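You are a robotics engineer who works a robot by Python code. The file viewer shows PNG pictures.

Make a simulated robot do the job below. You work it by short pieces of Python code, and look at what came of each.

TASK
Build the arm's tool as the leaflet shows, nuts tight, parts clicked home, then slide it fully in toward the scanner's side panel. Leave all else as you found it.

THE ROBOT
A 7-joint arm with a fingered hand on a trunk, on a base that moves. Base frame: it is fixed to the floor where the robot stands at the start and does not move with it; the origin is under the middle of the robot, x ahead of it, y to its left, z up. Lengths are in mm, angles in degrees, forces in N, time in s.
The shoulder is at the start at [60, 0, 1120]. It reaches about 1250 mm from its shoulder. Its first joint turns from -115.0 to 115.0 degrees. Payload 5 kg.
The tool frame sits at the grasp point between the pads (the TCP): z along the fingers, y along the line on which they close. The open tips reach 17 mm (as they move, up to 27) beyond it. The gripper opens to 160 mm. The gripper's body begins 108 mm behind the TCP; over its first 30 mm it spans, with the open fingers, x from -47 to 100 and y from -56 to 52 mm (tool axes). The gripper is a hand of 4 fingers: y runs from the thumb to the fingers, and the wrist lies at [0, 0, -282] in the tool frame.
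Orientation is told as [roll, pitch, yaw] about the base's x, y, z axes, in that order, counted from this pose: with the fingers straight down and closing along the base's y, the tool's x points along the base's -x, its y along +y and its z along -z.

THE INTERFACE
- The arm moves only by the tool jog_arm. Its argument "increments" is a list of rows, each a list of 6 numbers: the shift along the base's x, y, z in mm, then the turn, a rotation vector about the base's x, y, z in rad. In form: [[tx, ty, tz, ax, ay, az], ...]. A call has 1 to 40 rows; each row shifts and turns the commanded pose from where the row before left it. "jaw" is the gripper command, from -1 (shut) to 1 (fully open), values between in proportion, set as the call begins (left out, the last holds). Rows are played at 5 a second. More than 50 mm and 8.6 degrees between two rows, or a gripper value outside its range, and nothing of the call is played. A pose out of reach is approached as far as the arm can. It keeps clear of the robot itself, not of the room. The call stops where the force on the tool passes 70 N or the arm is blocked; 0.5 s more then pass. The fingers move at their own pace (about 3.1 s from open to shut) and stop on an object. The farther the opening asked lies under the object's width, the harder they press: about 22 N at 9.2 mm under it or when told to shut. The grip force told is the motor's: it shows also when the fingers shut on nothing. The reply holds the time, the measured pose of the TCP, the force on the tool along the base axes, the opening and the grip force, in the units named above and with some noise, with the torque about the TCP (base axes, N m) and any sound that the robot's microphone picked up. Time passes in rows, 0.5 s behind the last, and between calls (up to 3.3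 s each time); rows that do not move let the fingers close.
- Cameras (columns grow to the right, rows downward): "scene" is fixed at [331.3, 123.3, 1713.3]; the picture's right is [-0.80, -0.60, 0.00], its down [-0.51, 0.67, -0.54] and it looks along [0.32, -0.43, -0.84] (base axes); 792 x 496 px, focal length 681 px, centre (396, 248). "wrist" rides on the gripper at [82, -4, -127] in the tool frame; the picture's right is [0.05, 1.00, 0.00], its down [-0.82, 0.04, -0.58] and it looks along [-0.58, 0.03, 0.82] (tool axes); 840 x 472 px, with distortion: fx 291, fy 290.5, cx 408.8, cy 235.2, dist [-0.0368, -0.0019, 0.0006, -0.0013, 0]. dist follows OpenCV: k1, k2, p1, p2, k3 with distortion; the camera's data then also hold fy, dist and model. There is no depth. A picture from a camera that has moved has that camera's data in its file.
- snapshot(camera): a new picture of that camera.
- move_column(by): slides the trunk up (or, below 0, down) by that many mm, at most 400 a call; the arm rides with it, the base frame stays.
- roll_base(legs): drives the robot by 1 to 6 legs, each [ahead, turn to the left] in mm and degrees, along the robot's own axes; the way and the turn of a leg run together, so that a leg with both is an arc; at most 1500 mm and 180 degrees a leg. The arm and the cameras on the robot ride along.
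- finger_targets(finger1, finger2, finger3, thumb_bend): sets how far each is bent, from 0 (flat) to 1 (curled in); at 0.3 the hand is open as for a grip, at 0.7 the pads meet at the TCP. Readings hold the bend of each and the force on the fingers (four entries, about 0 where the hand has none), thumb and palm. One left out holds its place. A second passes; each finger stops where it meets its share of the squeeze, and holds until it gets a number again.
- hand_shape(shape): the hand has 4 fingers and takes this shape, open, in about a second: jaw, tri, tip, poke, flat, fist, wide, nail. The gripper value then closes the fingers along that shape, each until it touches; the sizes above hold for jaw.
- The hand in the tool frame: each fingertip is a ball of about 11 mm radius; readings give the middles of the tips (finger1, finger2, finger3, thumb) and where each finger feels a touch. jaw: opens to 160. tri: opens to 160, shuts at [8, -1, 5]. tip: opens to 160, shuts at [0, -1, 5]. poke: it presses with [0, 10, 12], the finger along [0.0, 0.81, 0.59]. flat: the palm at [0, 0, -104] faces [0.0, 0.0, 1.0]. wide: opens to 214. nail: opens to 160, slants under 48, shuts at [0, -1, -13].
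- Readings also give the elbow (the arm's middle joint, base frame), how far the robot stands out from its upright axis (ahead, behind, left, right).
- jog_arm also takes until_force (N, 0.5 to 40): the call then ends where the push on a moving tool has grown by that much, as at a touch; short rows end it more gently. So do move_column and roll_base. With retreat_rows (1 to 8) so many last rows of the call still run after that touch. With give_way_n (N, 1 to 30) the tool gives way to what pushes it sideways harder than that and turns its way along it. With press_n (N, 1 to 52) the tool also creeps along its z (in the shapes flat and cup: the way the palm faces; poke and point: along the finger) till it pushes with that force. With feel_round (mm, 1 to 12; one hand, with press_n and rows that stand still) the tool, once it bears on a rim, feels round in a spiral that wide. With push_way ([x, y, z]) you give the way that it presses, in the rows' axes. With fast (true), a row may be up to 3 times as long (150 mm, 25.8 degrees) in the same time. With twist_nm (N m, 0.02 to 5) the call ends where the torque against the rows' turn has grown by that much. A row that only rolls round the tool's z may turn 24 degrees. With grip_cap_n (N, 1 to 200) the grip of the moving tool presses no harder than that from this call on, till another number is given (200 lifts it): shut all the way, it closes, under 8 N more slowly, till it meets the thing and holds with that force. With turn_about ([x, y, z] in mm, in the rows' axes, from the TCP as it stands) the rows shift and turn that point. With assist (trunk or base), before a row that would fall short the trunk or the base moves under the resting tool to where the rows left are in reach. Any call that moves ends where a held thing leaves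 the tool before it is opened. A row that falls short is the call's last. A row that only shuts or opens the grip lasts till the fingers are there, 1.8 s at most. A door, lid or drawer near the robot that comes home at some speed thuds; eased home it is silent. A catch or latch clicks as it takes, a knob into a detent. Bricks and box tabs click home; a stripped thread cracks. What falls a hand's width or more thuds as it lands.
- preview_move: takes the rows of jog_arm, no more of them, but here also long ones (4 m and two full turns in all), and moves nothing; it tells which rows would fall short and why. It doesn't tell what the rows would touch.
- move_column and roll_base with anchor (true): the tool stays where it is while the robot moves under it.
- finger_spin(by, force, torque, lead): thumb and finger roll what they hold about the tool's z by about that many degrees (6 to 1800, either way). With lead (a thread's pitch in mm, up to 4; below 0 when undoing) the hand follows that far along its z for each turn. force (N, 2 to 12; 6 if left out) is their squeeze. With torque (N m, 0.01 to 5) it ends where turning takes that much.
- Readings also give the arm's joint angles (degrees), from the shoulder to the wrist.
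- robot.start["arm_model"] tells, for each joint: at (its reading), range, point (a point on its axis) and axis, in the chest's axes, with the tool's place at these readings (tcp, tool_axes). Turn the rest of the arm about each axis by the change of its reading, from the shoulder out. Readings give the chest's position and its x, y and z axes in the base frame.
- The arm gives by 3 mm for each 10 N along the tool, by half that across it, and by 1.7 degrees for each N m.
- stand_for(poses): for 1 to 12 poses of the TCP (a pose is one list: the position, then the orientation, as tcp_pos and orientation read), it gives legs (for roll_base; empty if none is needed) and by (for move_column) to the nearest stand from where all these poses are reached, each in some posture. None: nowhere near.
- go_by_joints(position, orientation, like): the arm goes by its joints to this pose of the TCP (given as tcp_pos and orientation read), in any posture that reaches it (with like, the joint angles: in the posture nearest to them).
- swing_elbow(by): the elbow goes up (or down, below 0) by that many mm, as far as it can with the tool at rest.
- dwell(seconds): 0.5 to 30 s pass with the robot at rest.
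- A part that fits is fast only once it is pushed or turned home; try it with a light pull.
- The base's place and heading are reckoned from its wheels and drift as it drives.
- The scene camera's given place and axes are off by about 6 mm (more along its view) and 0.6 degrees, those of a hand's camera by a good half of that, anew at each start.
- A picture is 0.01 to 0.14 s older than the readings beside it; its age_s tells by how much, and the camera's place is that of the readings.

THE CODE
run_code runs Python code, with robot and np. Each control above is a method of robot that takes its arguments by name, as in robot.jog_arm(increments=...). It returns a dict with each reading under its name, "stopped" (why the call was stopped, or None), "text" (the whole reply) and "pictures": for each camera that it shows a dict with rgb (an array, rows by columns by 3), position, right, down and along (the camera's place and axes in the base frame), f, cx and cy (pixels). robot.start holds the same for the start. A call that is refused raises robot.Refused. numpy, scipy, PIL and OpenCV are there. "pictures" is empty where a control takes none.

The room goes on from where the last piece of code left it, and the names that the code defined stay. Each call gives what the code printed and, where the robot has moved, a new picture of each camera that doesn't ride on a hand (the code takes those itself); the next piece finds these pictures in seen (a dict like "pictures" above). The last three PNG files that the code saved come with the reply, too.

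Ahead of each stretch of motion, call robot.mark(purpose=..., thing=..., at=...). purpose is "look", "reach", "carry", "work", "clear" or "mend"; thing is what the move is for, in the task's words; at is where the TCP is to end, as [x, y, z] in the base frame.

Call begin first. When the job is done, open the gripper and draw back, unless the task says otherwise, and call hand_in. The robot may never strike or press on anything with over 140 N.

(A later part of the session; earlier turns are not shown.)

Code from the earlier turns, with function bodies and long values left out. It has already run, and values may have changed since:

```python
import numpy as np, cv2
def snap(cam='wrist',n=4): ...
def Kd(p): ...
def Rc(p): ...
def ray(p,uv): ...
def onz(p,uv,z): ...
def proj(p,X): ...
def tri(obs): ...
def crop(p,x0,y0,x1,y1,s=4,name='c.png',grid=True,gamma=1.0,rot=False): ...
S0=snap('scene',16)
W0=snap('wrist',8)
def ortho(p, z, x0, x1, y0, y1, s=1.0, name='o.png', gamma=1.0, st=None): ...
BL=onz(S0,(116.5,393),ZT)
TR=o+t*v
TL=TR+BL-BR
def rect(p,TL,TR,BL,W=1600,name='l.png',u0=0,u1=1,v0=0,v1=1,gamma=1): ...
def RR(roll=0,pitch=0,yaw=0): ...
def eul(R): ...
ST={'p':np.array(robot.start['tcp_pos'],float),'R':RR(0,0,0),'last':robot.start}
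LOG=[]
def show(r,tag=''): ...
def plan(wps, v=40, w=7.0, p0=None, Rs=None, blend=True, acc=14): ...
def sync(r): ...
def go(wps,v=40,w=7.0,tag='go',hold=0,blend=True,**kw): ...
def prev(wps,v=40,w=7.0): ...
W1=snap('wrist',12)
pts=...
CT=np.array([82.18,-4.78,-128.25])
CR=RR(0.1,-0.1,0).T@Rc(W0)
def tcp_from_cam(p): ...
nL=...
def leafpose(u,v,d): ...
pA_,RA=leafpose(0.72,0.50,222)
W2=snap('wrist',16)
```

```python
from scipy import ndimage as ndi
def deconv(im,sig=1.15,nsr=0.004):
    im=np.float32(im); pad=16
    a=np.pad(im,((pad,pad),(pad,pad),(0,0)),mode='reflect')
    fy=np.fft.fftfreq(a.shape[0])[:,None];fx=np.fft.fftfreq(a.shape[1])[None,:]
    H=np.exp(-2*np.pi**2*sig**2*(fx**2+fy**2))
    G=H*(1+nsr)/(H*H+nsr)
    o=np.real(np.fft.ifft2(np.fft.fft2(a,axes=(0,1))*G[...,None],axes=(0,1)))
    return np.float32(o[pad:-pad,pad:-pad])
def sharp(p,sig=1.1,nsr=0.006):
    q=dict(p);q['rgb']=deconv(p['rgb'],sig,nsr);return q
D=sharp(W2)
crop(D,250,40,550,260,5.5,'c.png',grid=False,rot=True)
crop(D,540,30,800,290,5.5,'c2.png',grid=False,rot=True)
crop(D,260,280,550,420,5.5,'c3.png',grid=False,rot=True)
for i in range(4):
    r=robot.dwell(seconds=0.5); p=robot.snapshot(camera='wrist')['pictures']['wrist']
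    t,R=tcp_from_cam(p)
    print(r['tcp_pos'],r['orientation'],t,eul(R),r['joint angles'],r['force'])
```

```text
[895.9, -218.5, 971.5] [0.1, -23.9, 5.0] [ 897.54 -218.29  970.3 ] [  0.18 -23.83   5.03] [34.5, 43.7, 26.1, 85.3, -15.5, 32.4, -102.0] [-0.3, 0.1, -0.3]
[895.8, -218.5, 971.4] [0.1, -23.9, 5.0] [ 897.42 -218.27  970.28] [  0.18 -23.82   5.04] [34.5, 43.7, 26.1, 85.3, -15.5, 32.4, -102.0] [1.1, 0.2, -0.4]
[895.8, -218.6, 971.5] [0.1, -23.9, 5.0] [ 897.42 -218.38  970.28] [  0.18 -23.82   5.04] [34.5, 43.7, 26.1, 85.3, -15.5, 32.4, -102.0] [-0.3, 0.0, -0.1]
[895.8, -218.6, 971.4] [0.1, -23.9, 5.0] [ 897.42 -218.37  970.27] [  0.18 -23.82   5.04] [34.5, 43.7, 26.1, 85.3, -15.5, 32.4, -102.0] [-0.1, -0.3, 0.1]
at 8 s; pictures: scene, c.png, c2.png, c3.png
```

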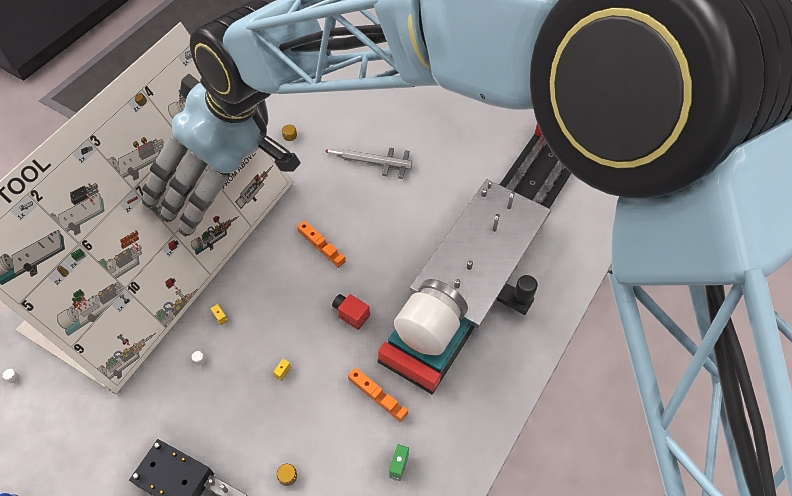

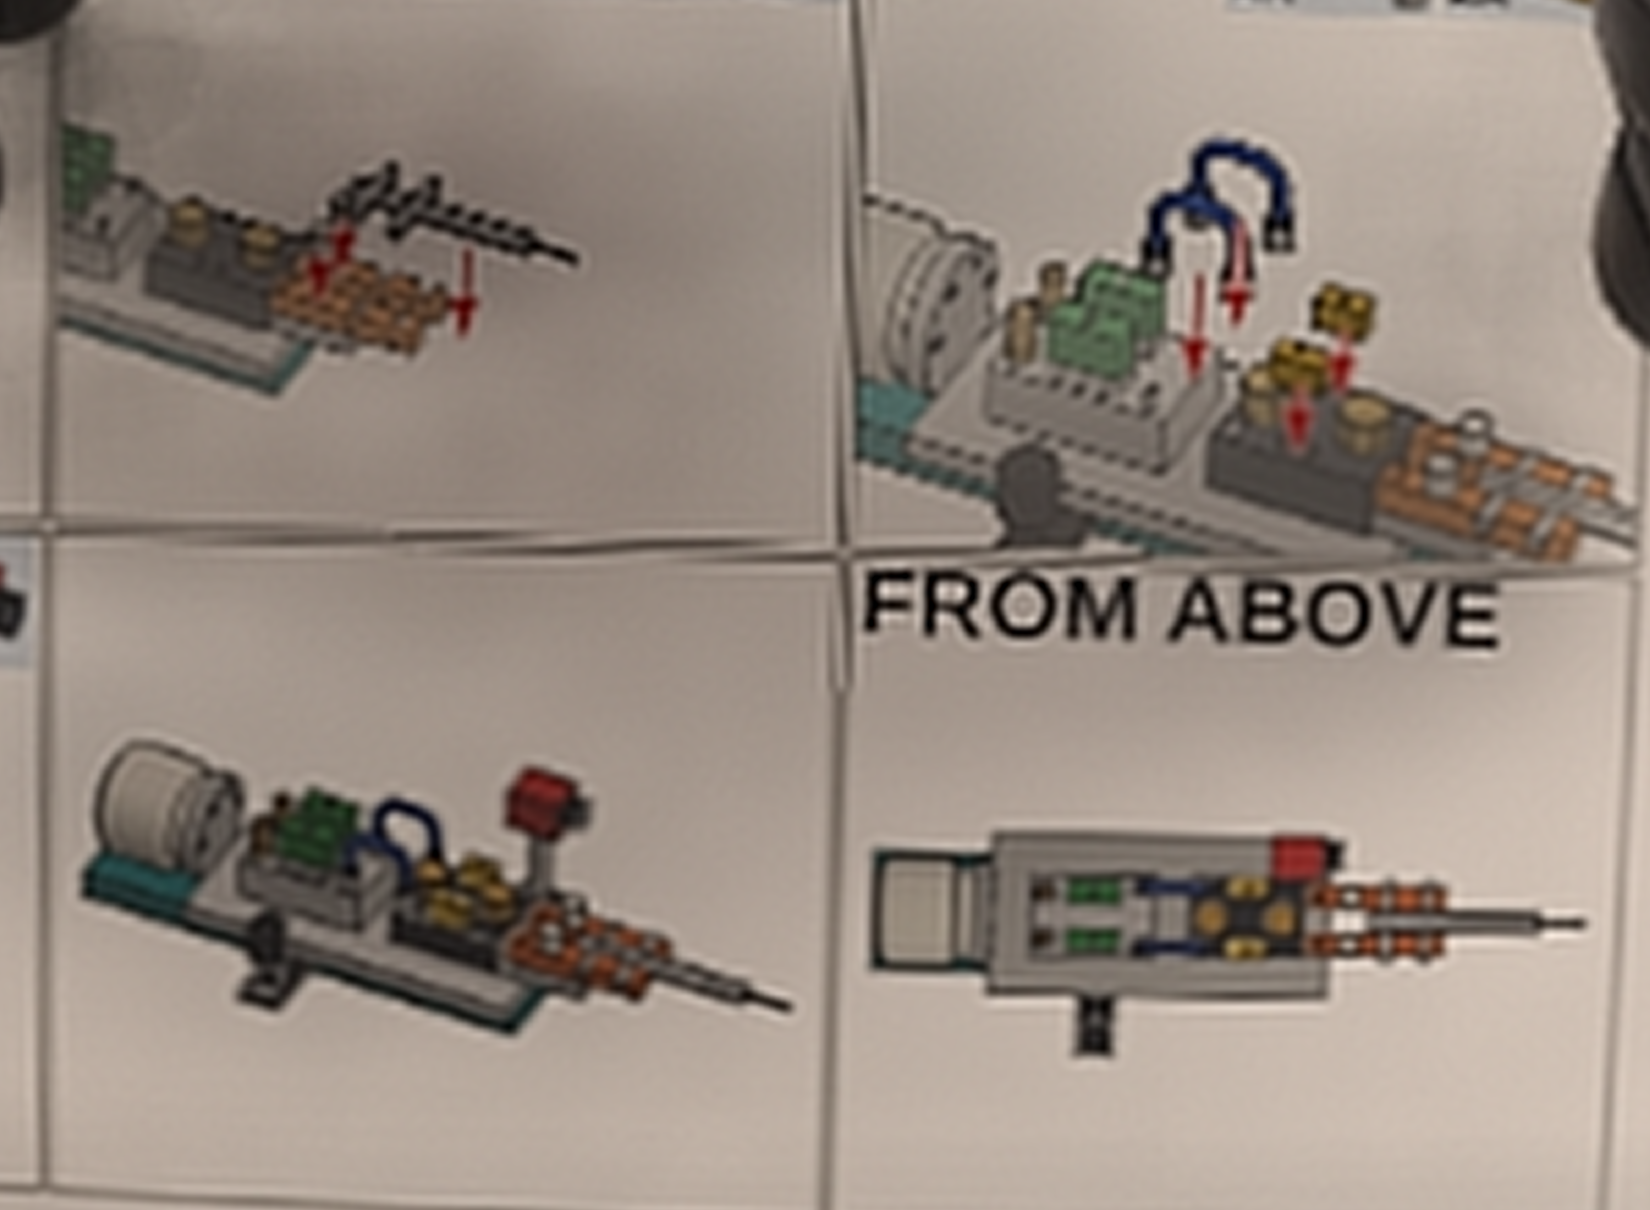

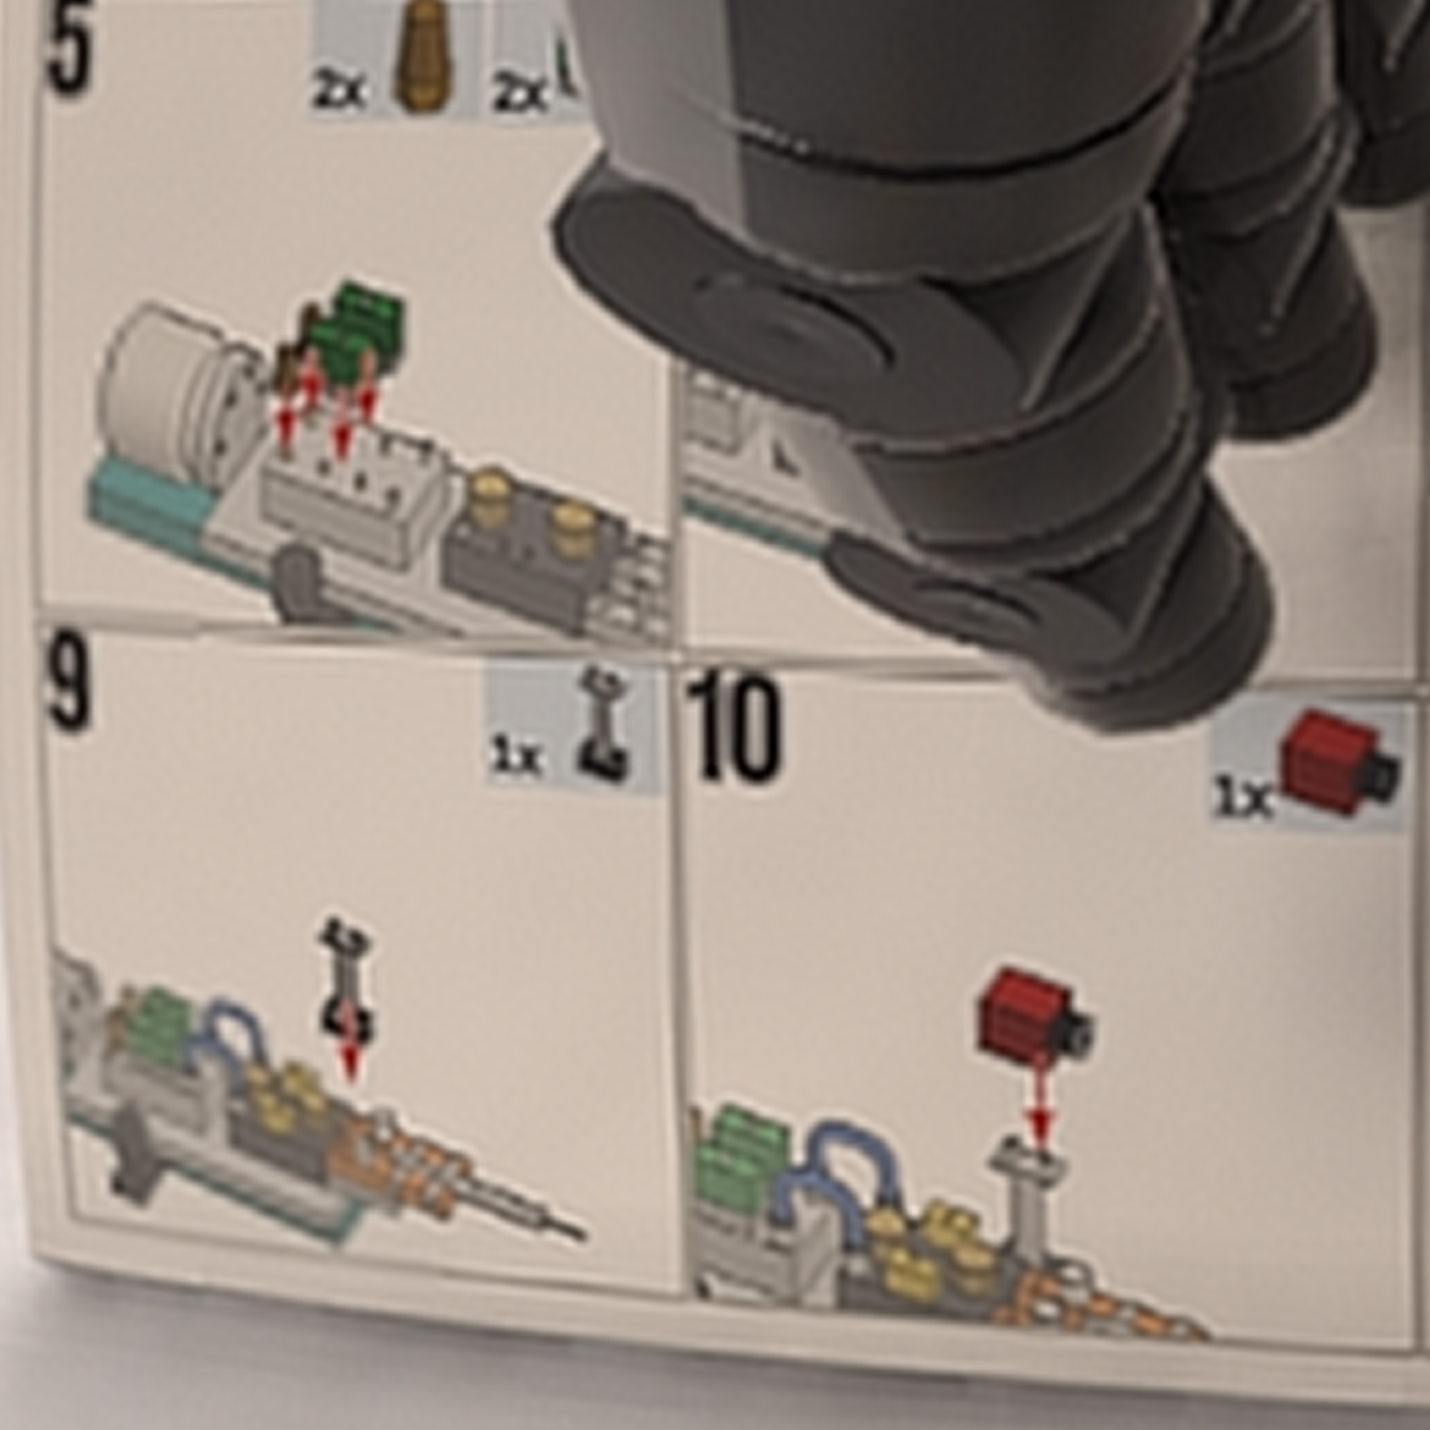

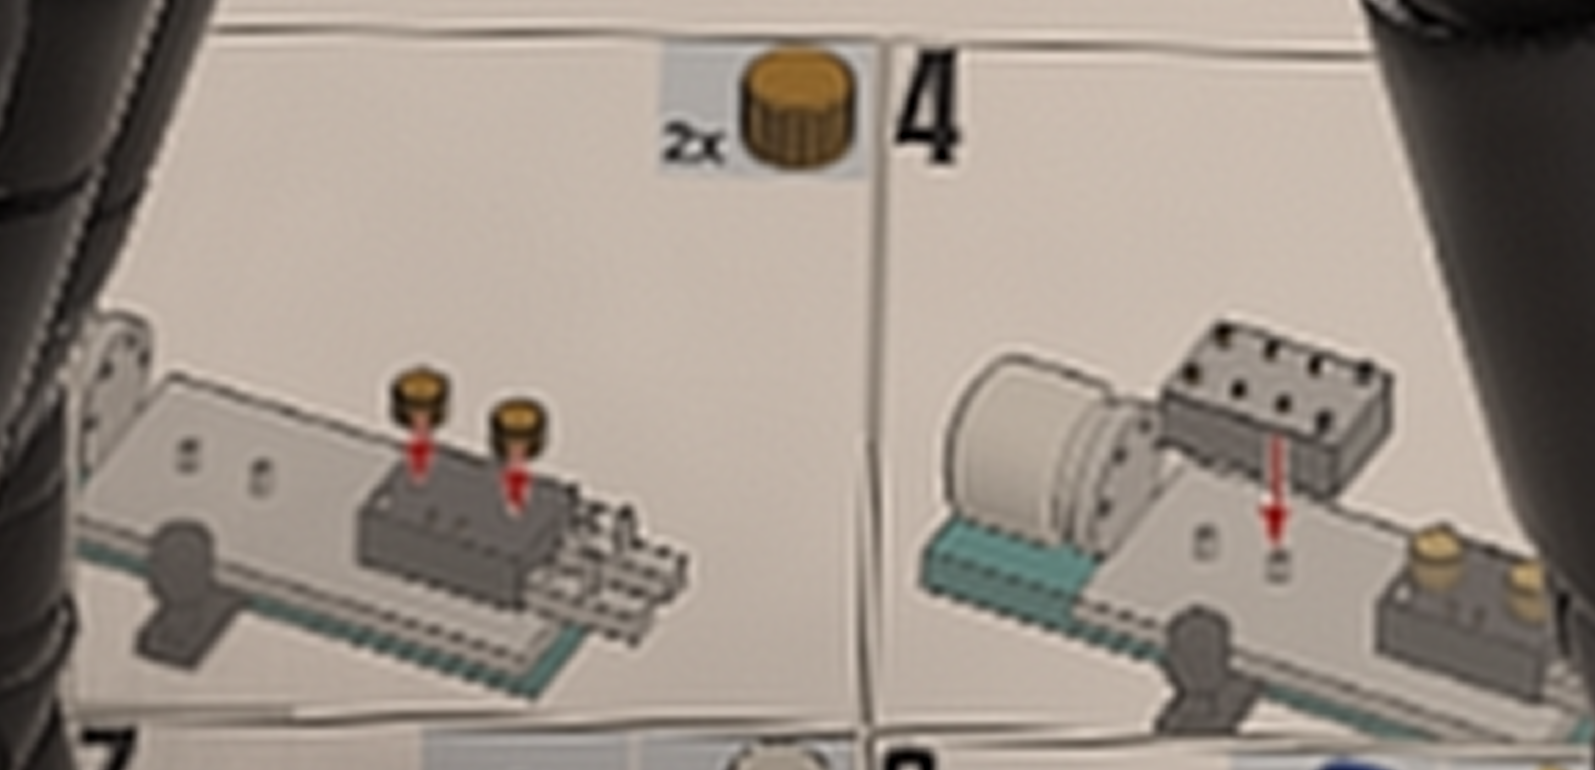

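```python
W2b=snap('wrist',4)
TCPR={'W0':(robot.start['tcp_pos'],robot.start['orientation']),'W1':([562.7,-439.4,974.2],[0.1,0.2,3.1]),'W2':([896.0,-218.9,971.8],[0.1,-23.8,5.0])}
VIEWS={'W0':W0,'W1':W1,'W2':W2}
def look(name,n=12,settle=0.5,out=True):
    if settle: r=robot.dwell(seconds=settle); ST['last']=r
    else: r=ST['last']
    p=snap('wrist',n); p['tcp']=np.array(r['tcp_pos']);p['ori']=np.array(r['orientation']);p['read']={k:v for k,v in r.items() if k not in('pictures','text')}
    VIEWS[name]=p; TCPR[name]=(r['tcp_pos'],r['orientation'])
    t,R=tcp_from_cam(p)
    print(name,'tcp',r['tcp_pos'],r['orientation'],'camtcp',t,eul(R),'w',r['gripper_width'],'F',r['force'])
    if out: crop(sharp(p),0,0,840,472,2,'w.png')
    return p
wp=[((770,-110,1000),RR(0,-10,-20)),((660,205,990),RR(0,0,-80))]
prev(wp)
robot.mark(purpose='reach',thing='black gripper body (step 2)',at=[700,115,835])
r=go(wp,w=8)
W3=look('W3')
```

```text
15 every row is in reach
fingertips at the last pose, as now bent (base frame): [[743.0, 250.0, 984.0], [749.0, 221.0, 984.0], [754.0, 191.0, 984.0], [569.0, 189.0, 986.0]]
go t 11.1 pos [659.7, 205.6, 989.8] ori [-0.2, -0.4, -80.1] F [0.5, -0.2, 0.5] T [0.01, 0.05, 0.02] w 159.9 g 0.1 stop None
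   >> joints allow a turn about the tool's z of: [210.0, -230.0]
   err [-0.3  0.6 -0.2] q [-16.0, 26.8, 3.9, 105.2, -2.7, 48.2, 11.4]
W3 tcp [659.5, 205.3, 989.5] [-0.2, -0.3, -80.0] camtcp [659.81 205.51 988.02] [ -0.14  -0.05 -80.05] w 159.9 F [0.3, 0.5, 0.3]
at 12 s; pictures: scene, w.png
```

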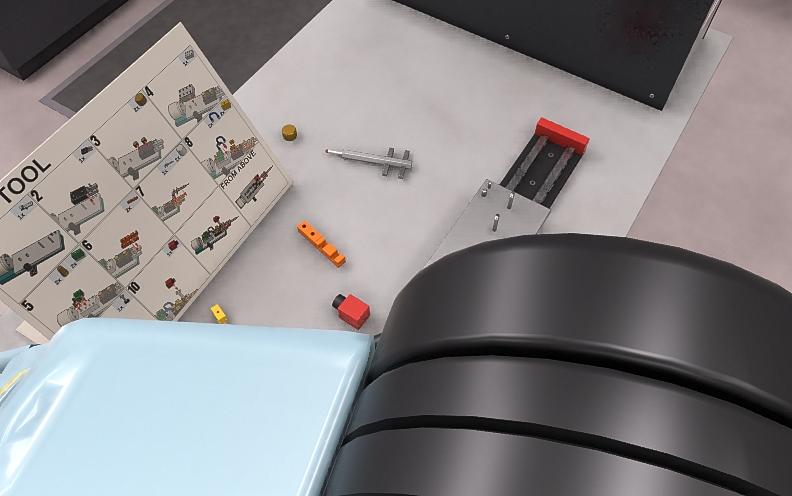

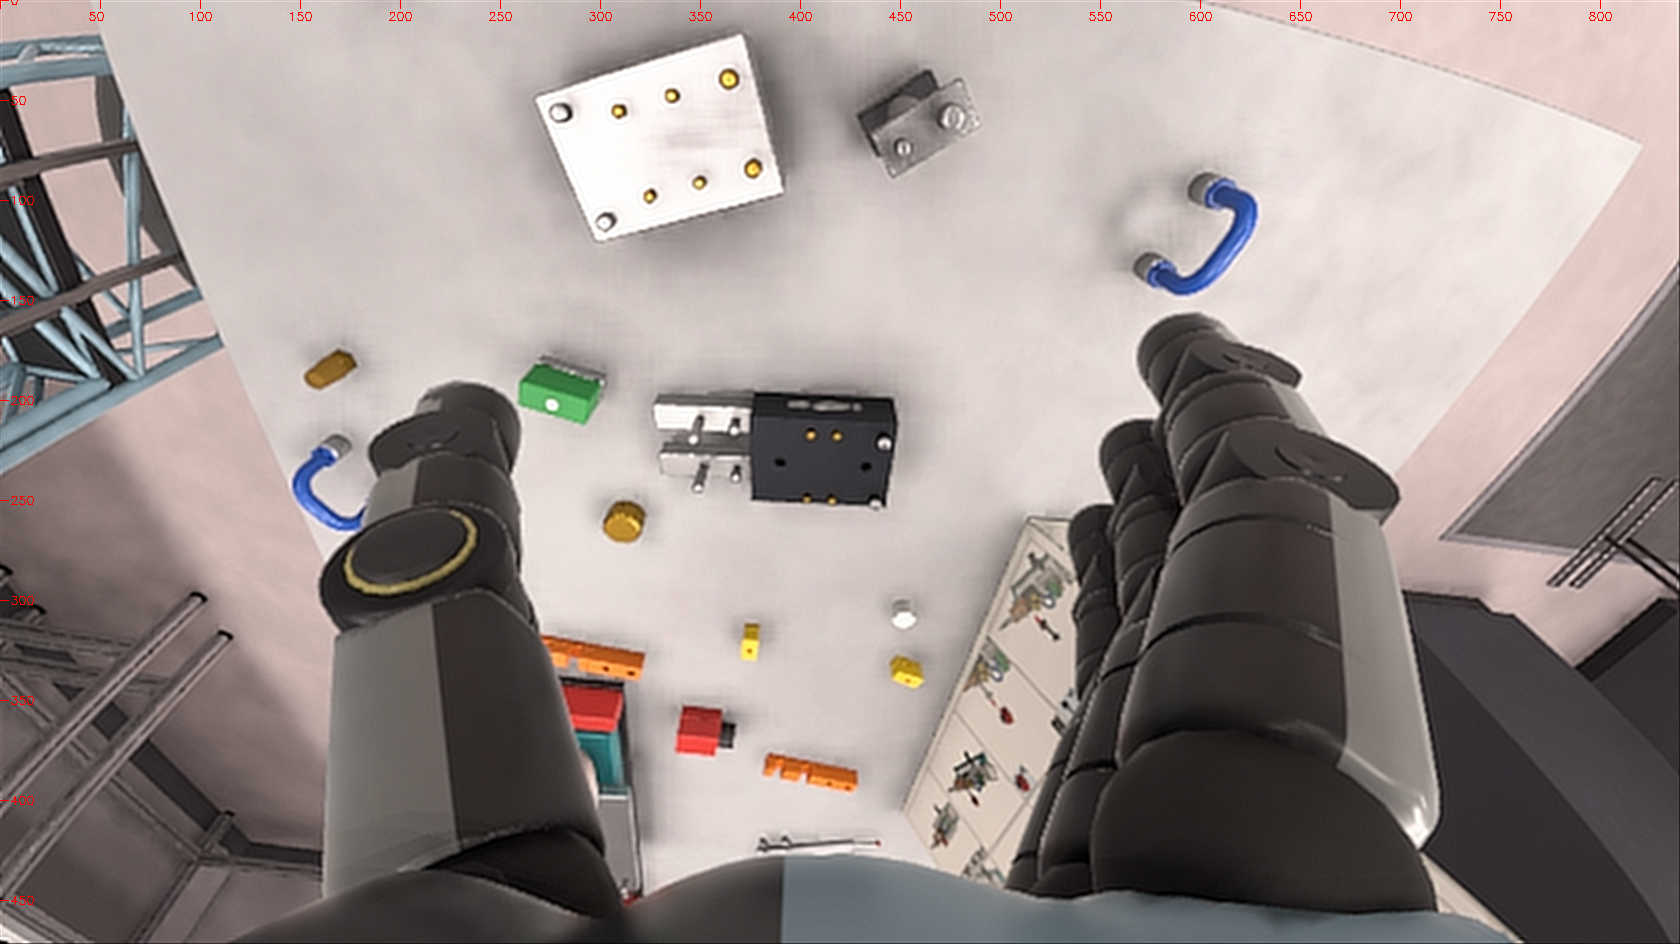

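```python
D=sharp(W3)
crop(D,315,180,460,270,11,'c.png',gamma=0.7)
crop(D,255,5,505,130,6.5,'c2.png',gamma=1.3)
crop(S0,120,430,260,496,11,'c3.png',gamma=0.8)
```

```text
at 12 s; pictures: c.png, c2.png, c3.png
```

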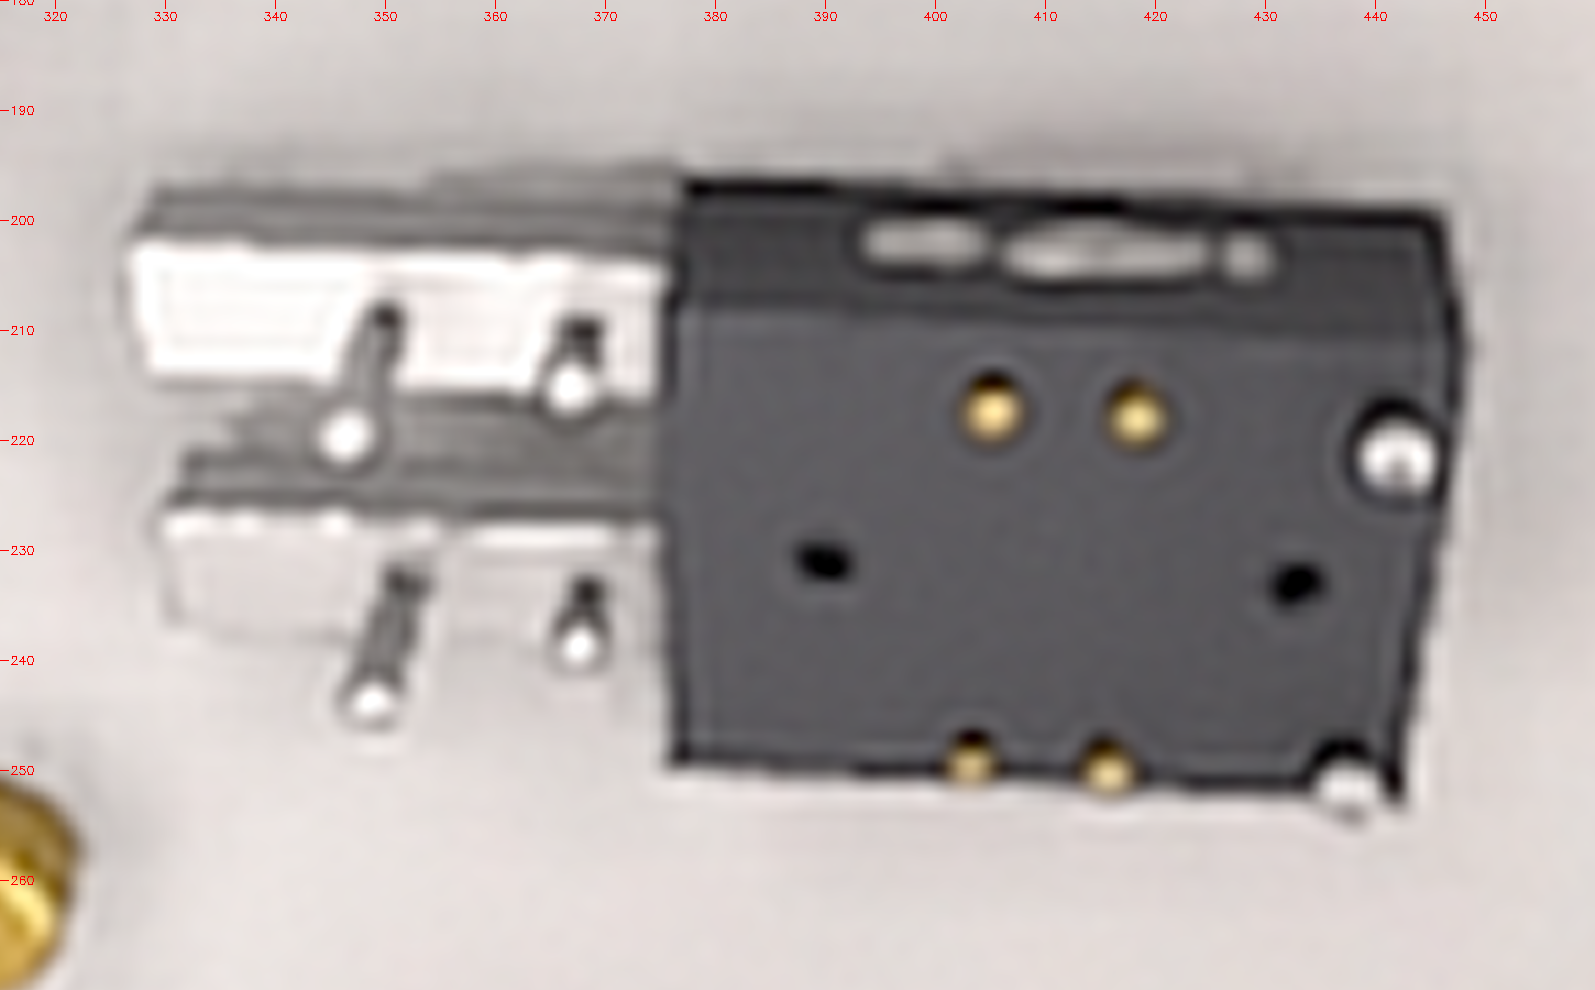

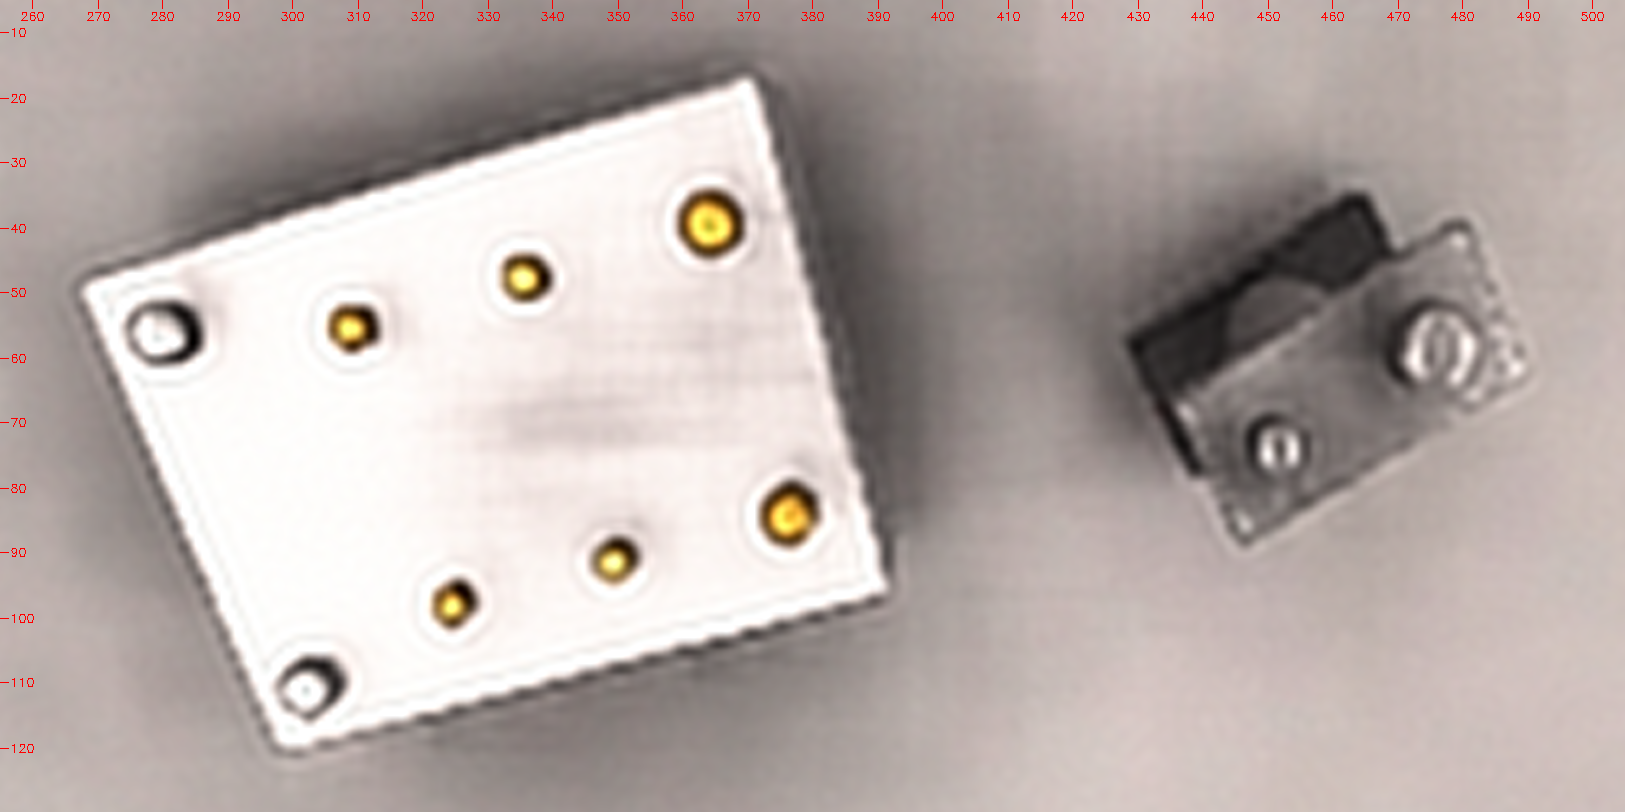

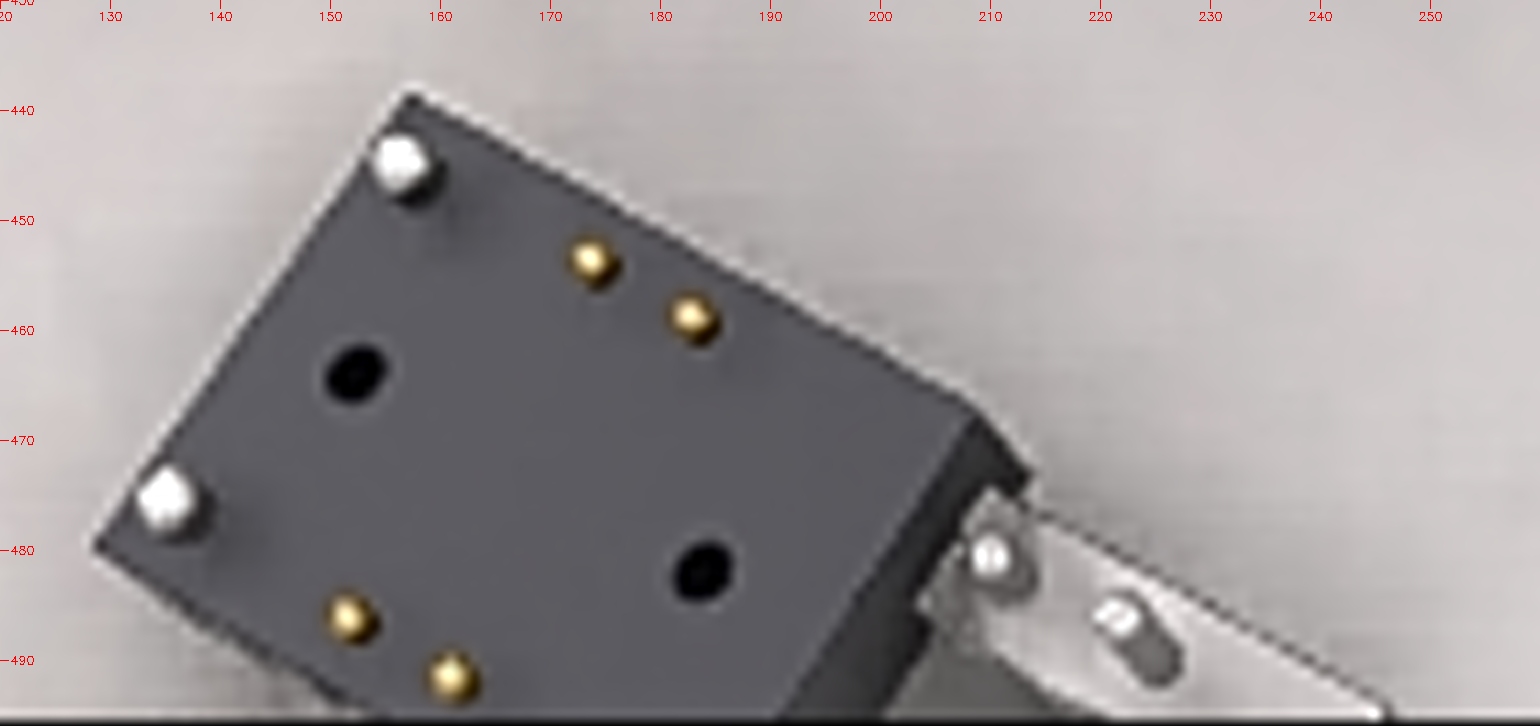

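```python
OBS={}
def ob(view,**kw):
    for k,v in kw.items(): OBS.setdefault(k,{})[view]=v
VIEWS['S0']=S0
def cpx(x0,y0,s): return lambda X,Y:(x0+X/s,y0+Y/s)
c=cpx(315,180,11)
ob('W3',bhF=c(824,562),bhR=c(1296,584),bcRL=c(1464,340),bcRR=c(1404,800),bcFR=c(668,766),bcFL=c(664,305),bbFL=c(682,182),bbRL=c(1443,213))
c=cpx(120,430,11)
ob('S0',bhF=c(702,572),bhR=c(355,374),bcRL=c(92,546),bcRR=c(411,91),bcFR=c(977,408))
for k,(a,b) in pts.items(): ob('S0',**{k:a}); ob('W1',**{k:b})
for k in['bhF','bhR','bcRL','bcRR','bcFR']: print(k,tri([(VIEWS[v],uv) for v,uv in OBS[k].items()]))
for k in['bhF','bhR','bcRL','bcRR','bcFR','bcFL']: print(k,onz(W3,OBS[k]['W3'],835))
for k in['bbFL','bbRL']: print(k,onz(W3,OBS[k]['W3'],808))
for n,uv in dict(valveB=(280,192),nutB=(312,258),sil=(172,181),post=(450,57),mani=(330,70)).items(): print(n,onz(W3,uv,815))
```

```text
bhF (array([660.29, 112.75, 866.28]), [0.64, 0.64])
bhR (array([705.15, 121.21, 868.1 ]), [1.61, 1.61])
bcRL (array([712.58, 151.42, 870.23]), [2.17, 2.17])
bcRR (array([724.61,  95.65, 864.98]), [2.41, 2.41])
bcFR (array([650.1 ,  81.85, 862.56]), [0.85, 0.85])
bhF [662.05  91.54 835.  ]
bhR [711.89 100.19 835.  ]
bcRL [720.35 133.35 835.  ]
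bcRR [731.8   74.29 835.  ]
bcFR [650.26  60.31 835.  ]
bcFL [640.35 118.96 835.  ]
bbFL [639.72 118.54 808.  ]
bbRL [720.93 133.53 808.  ]
valveB [529.11 103.1  815.  ]
nutB [569.18  10.39 815.  ]
sil [405.68  90.1  815.  ]
post [680.2 276.2 815. ]
mani [576.35 241.73 815.  ]
at 12 s; pictures: none, as the robot has not moved
```

```python
crop(sharp(W3),270,240,550,440,5.8,'c.png',gamma=1.0)
crop(sharp(W1),720,60,840,370,4.5,'c2.png',gamma=0.8)
crop(sharp(W1),330,255,560,420,7,'c3.png',gamma=1.0)
```

```text
at 12 s; pictures: c.png, c2.png, c3.png
```

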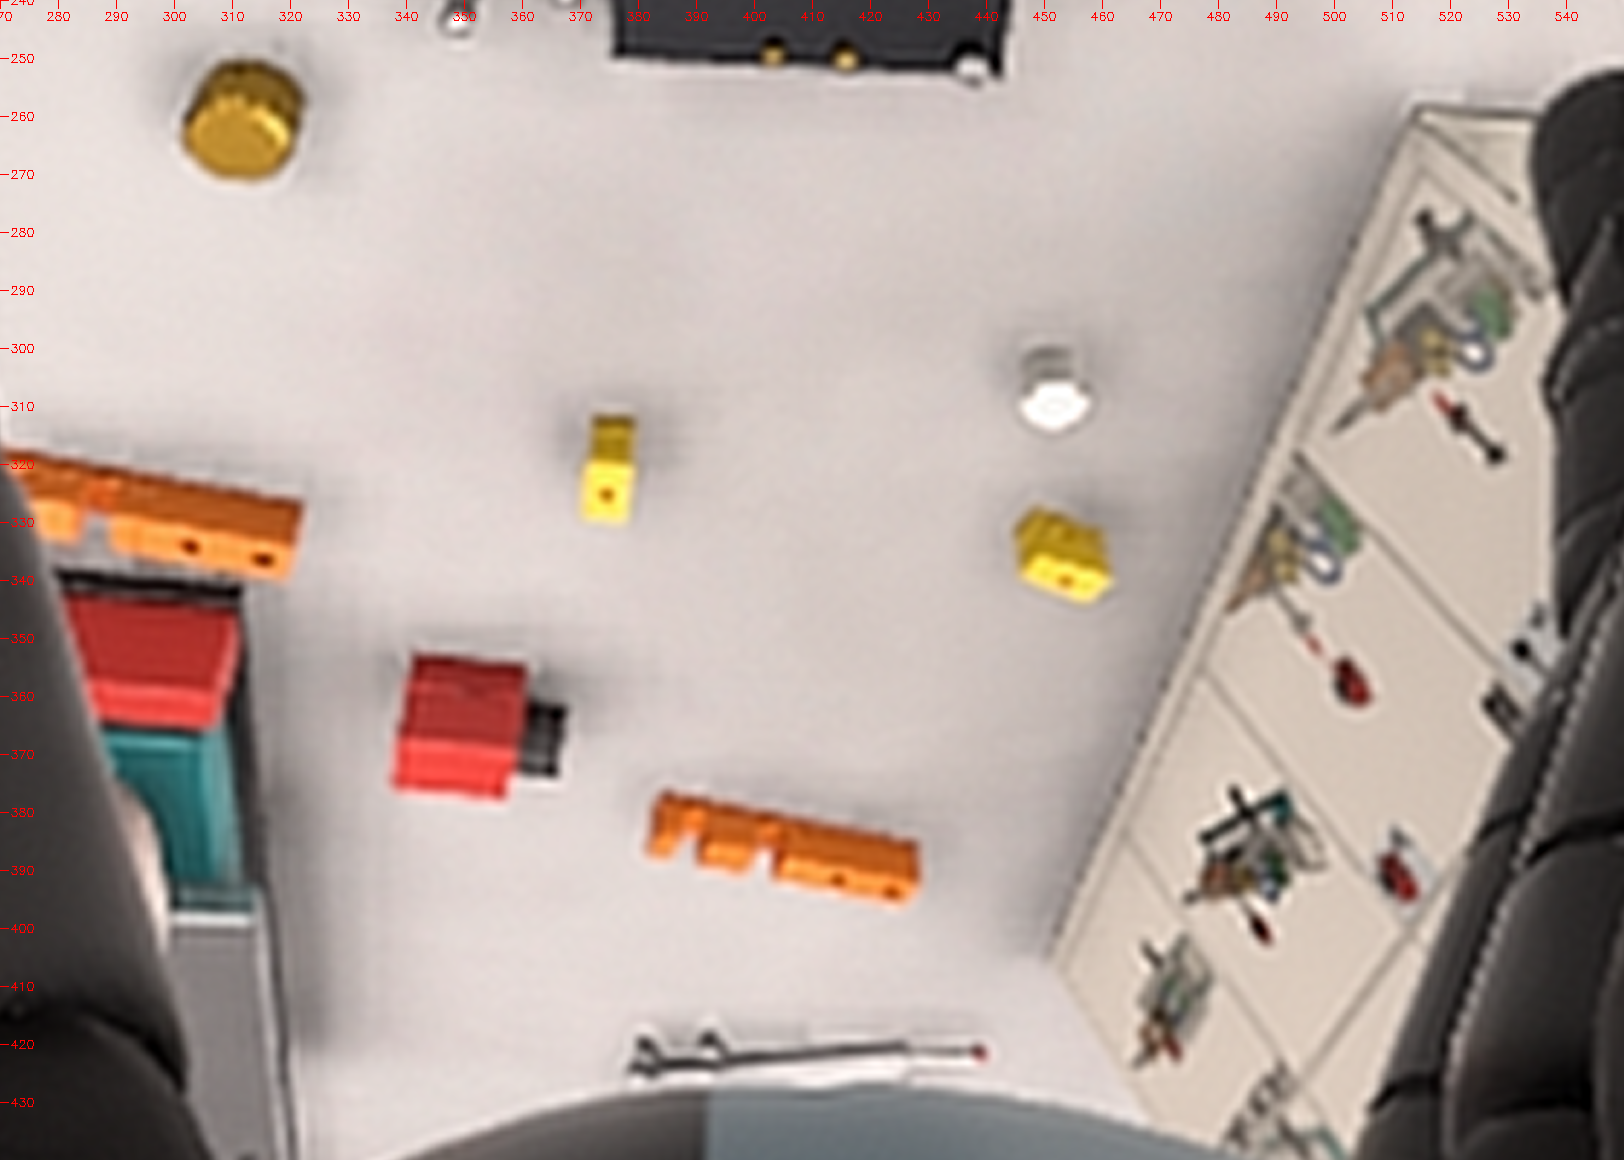

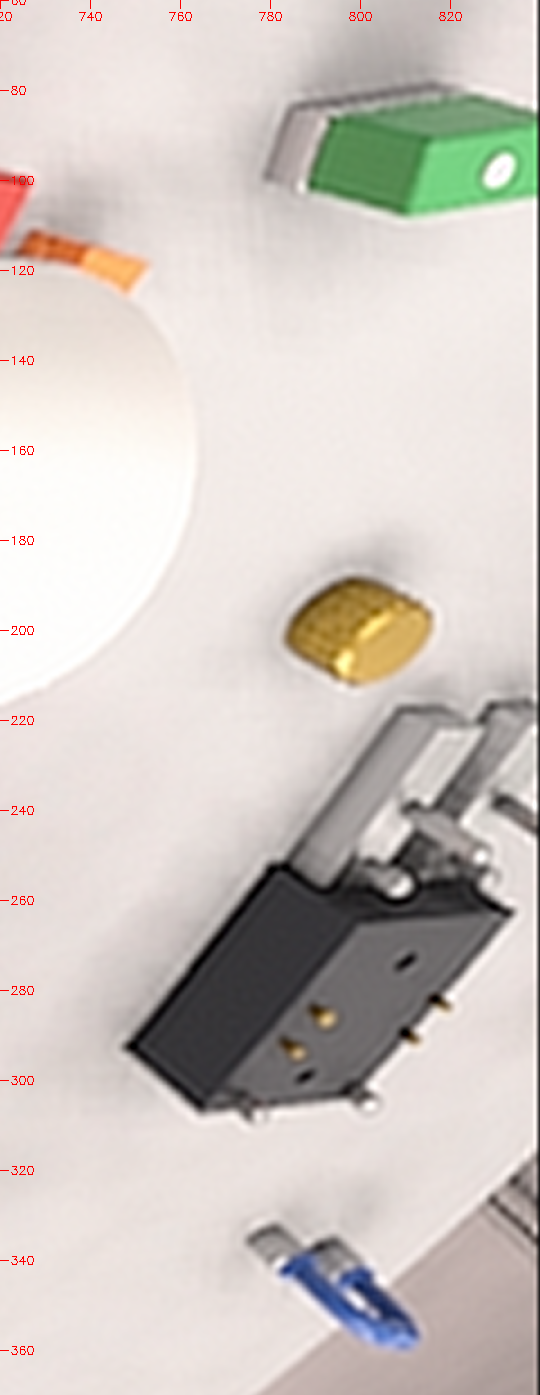

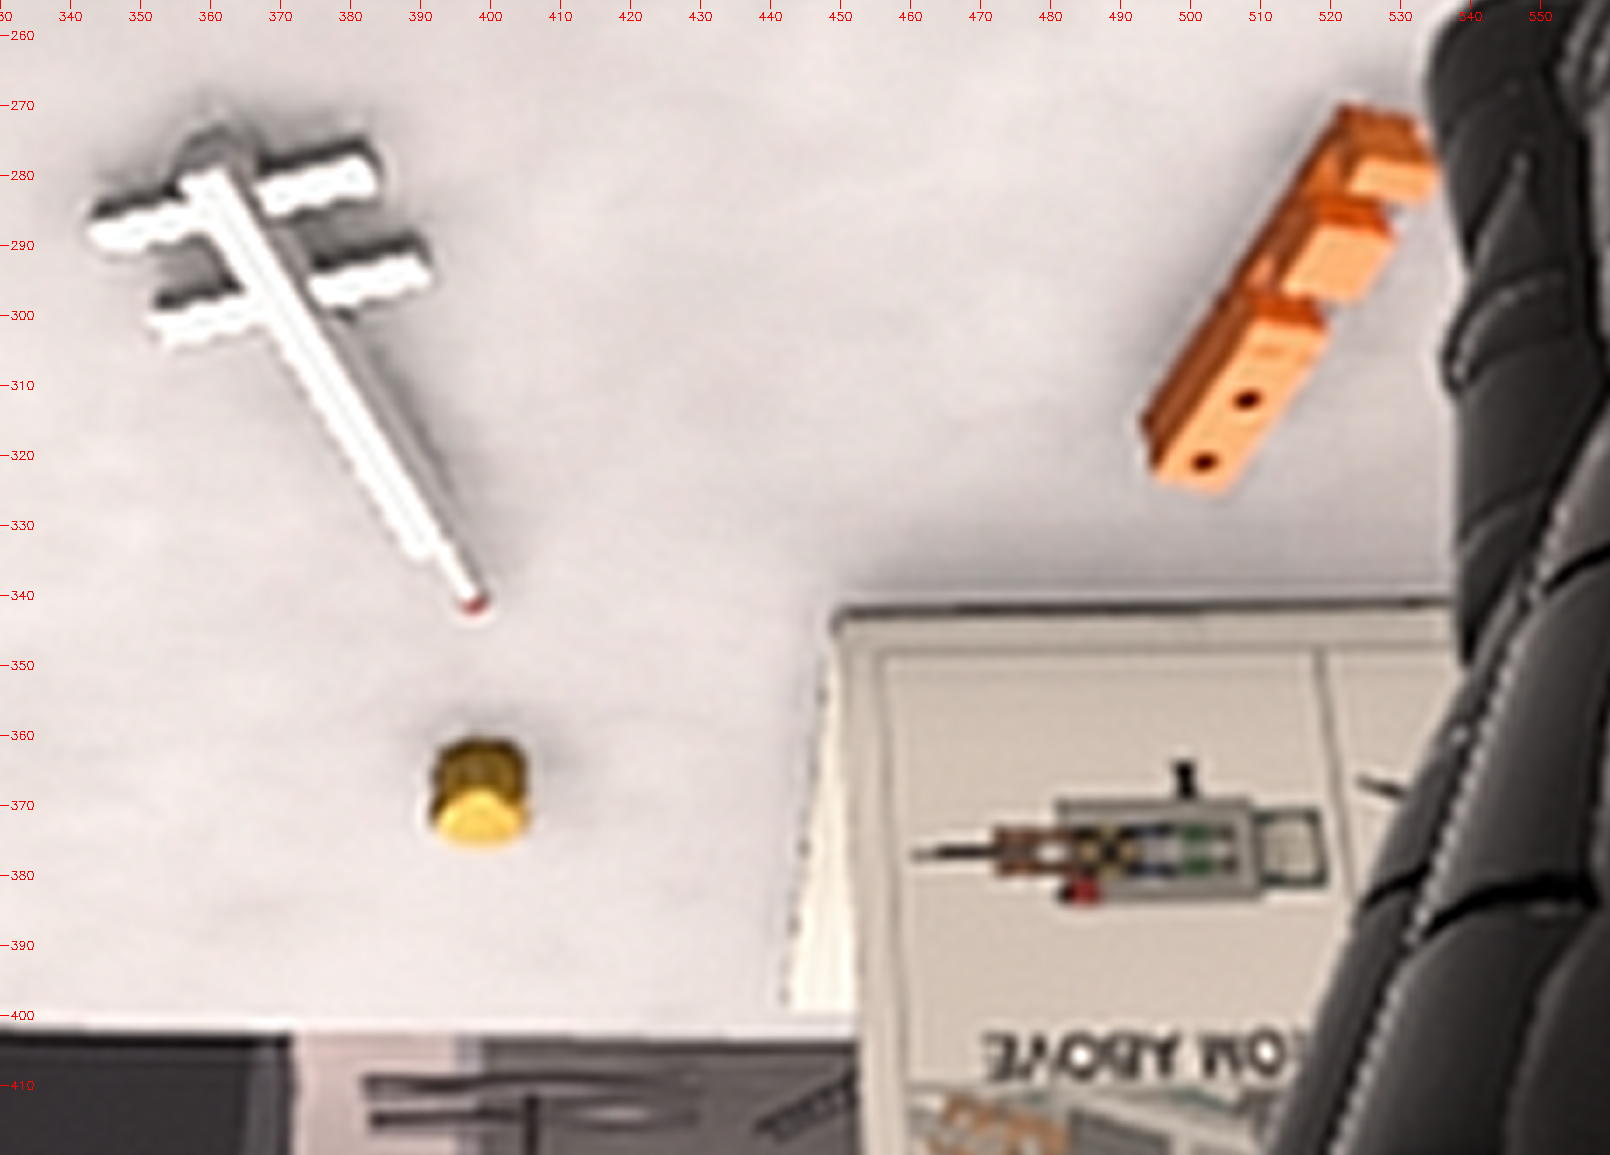

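```python
crop(S0,180,200,430,490,4.5,'c.png',gamma=1.0)
crop(sharp(W0),320,240,560,420,6.5,'c2.png',gamma=1.8)
crop(sharp(W2),100,0,420,180,5,'c3.png',gamma=1.0)
```

```text
at 12 s; pictures: c.png, c2.png, c3.png
```

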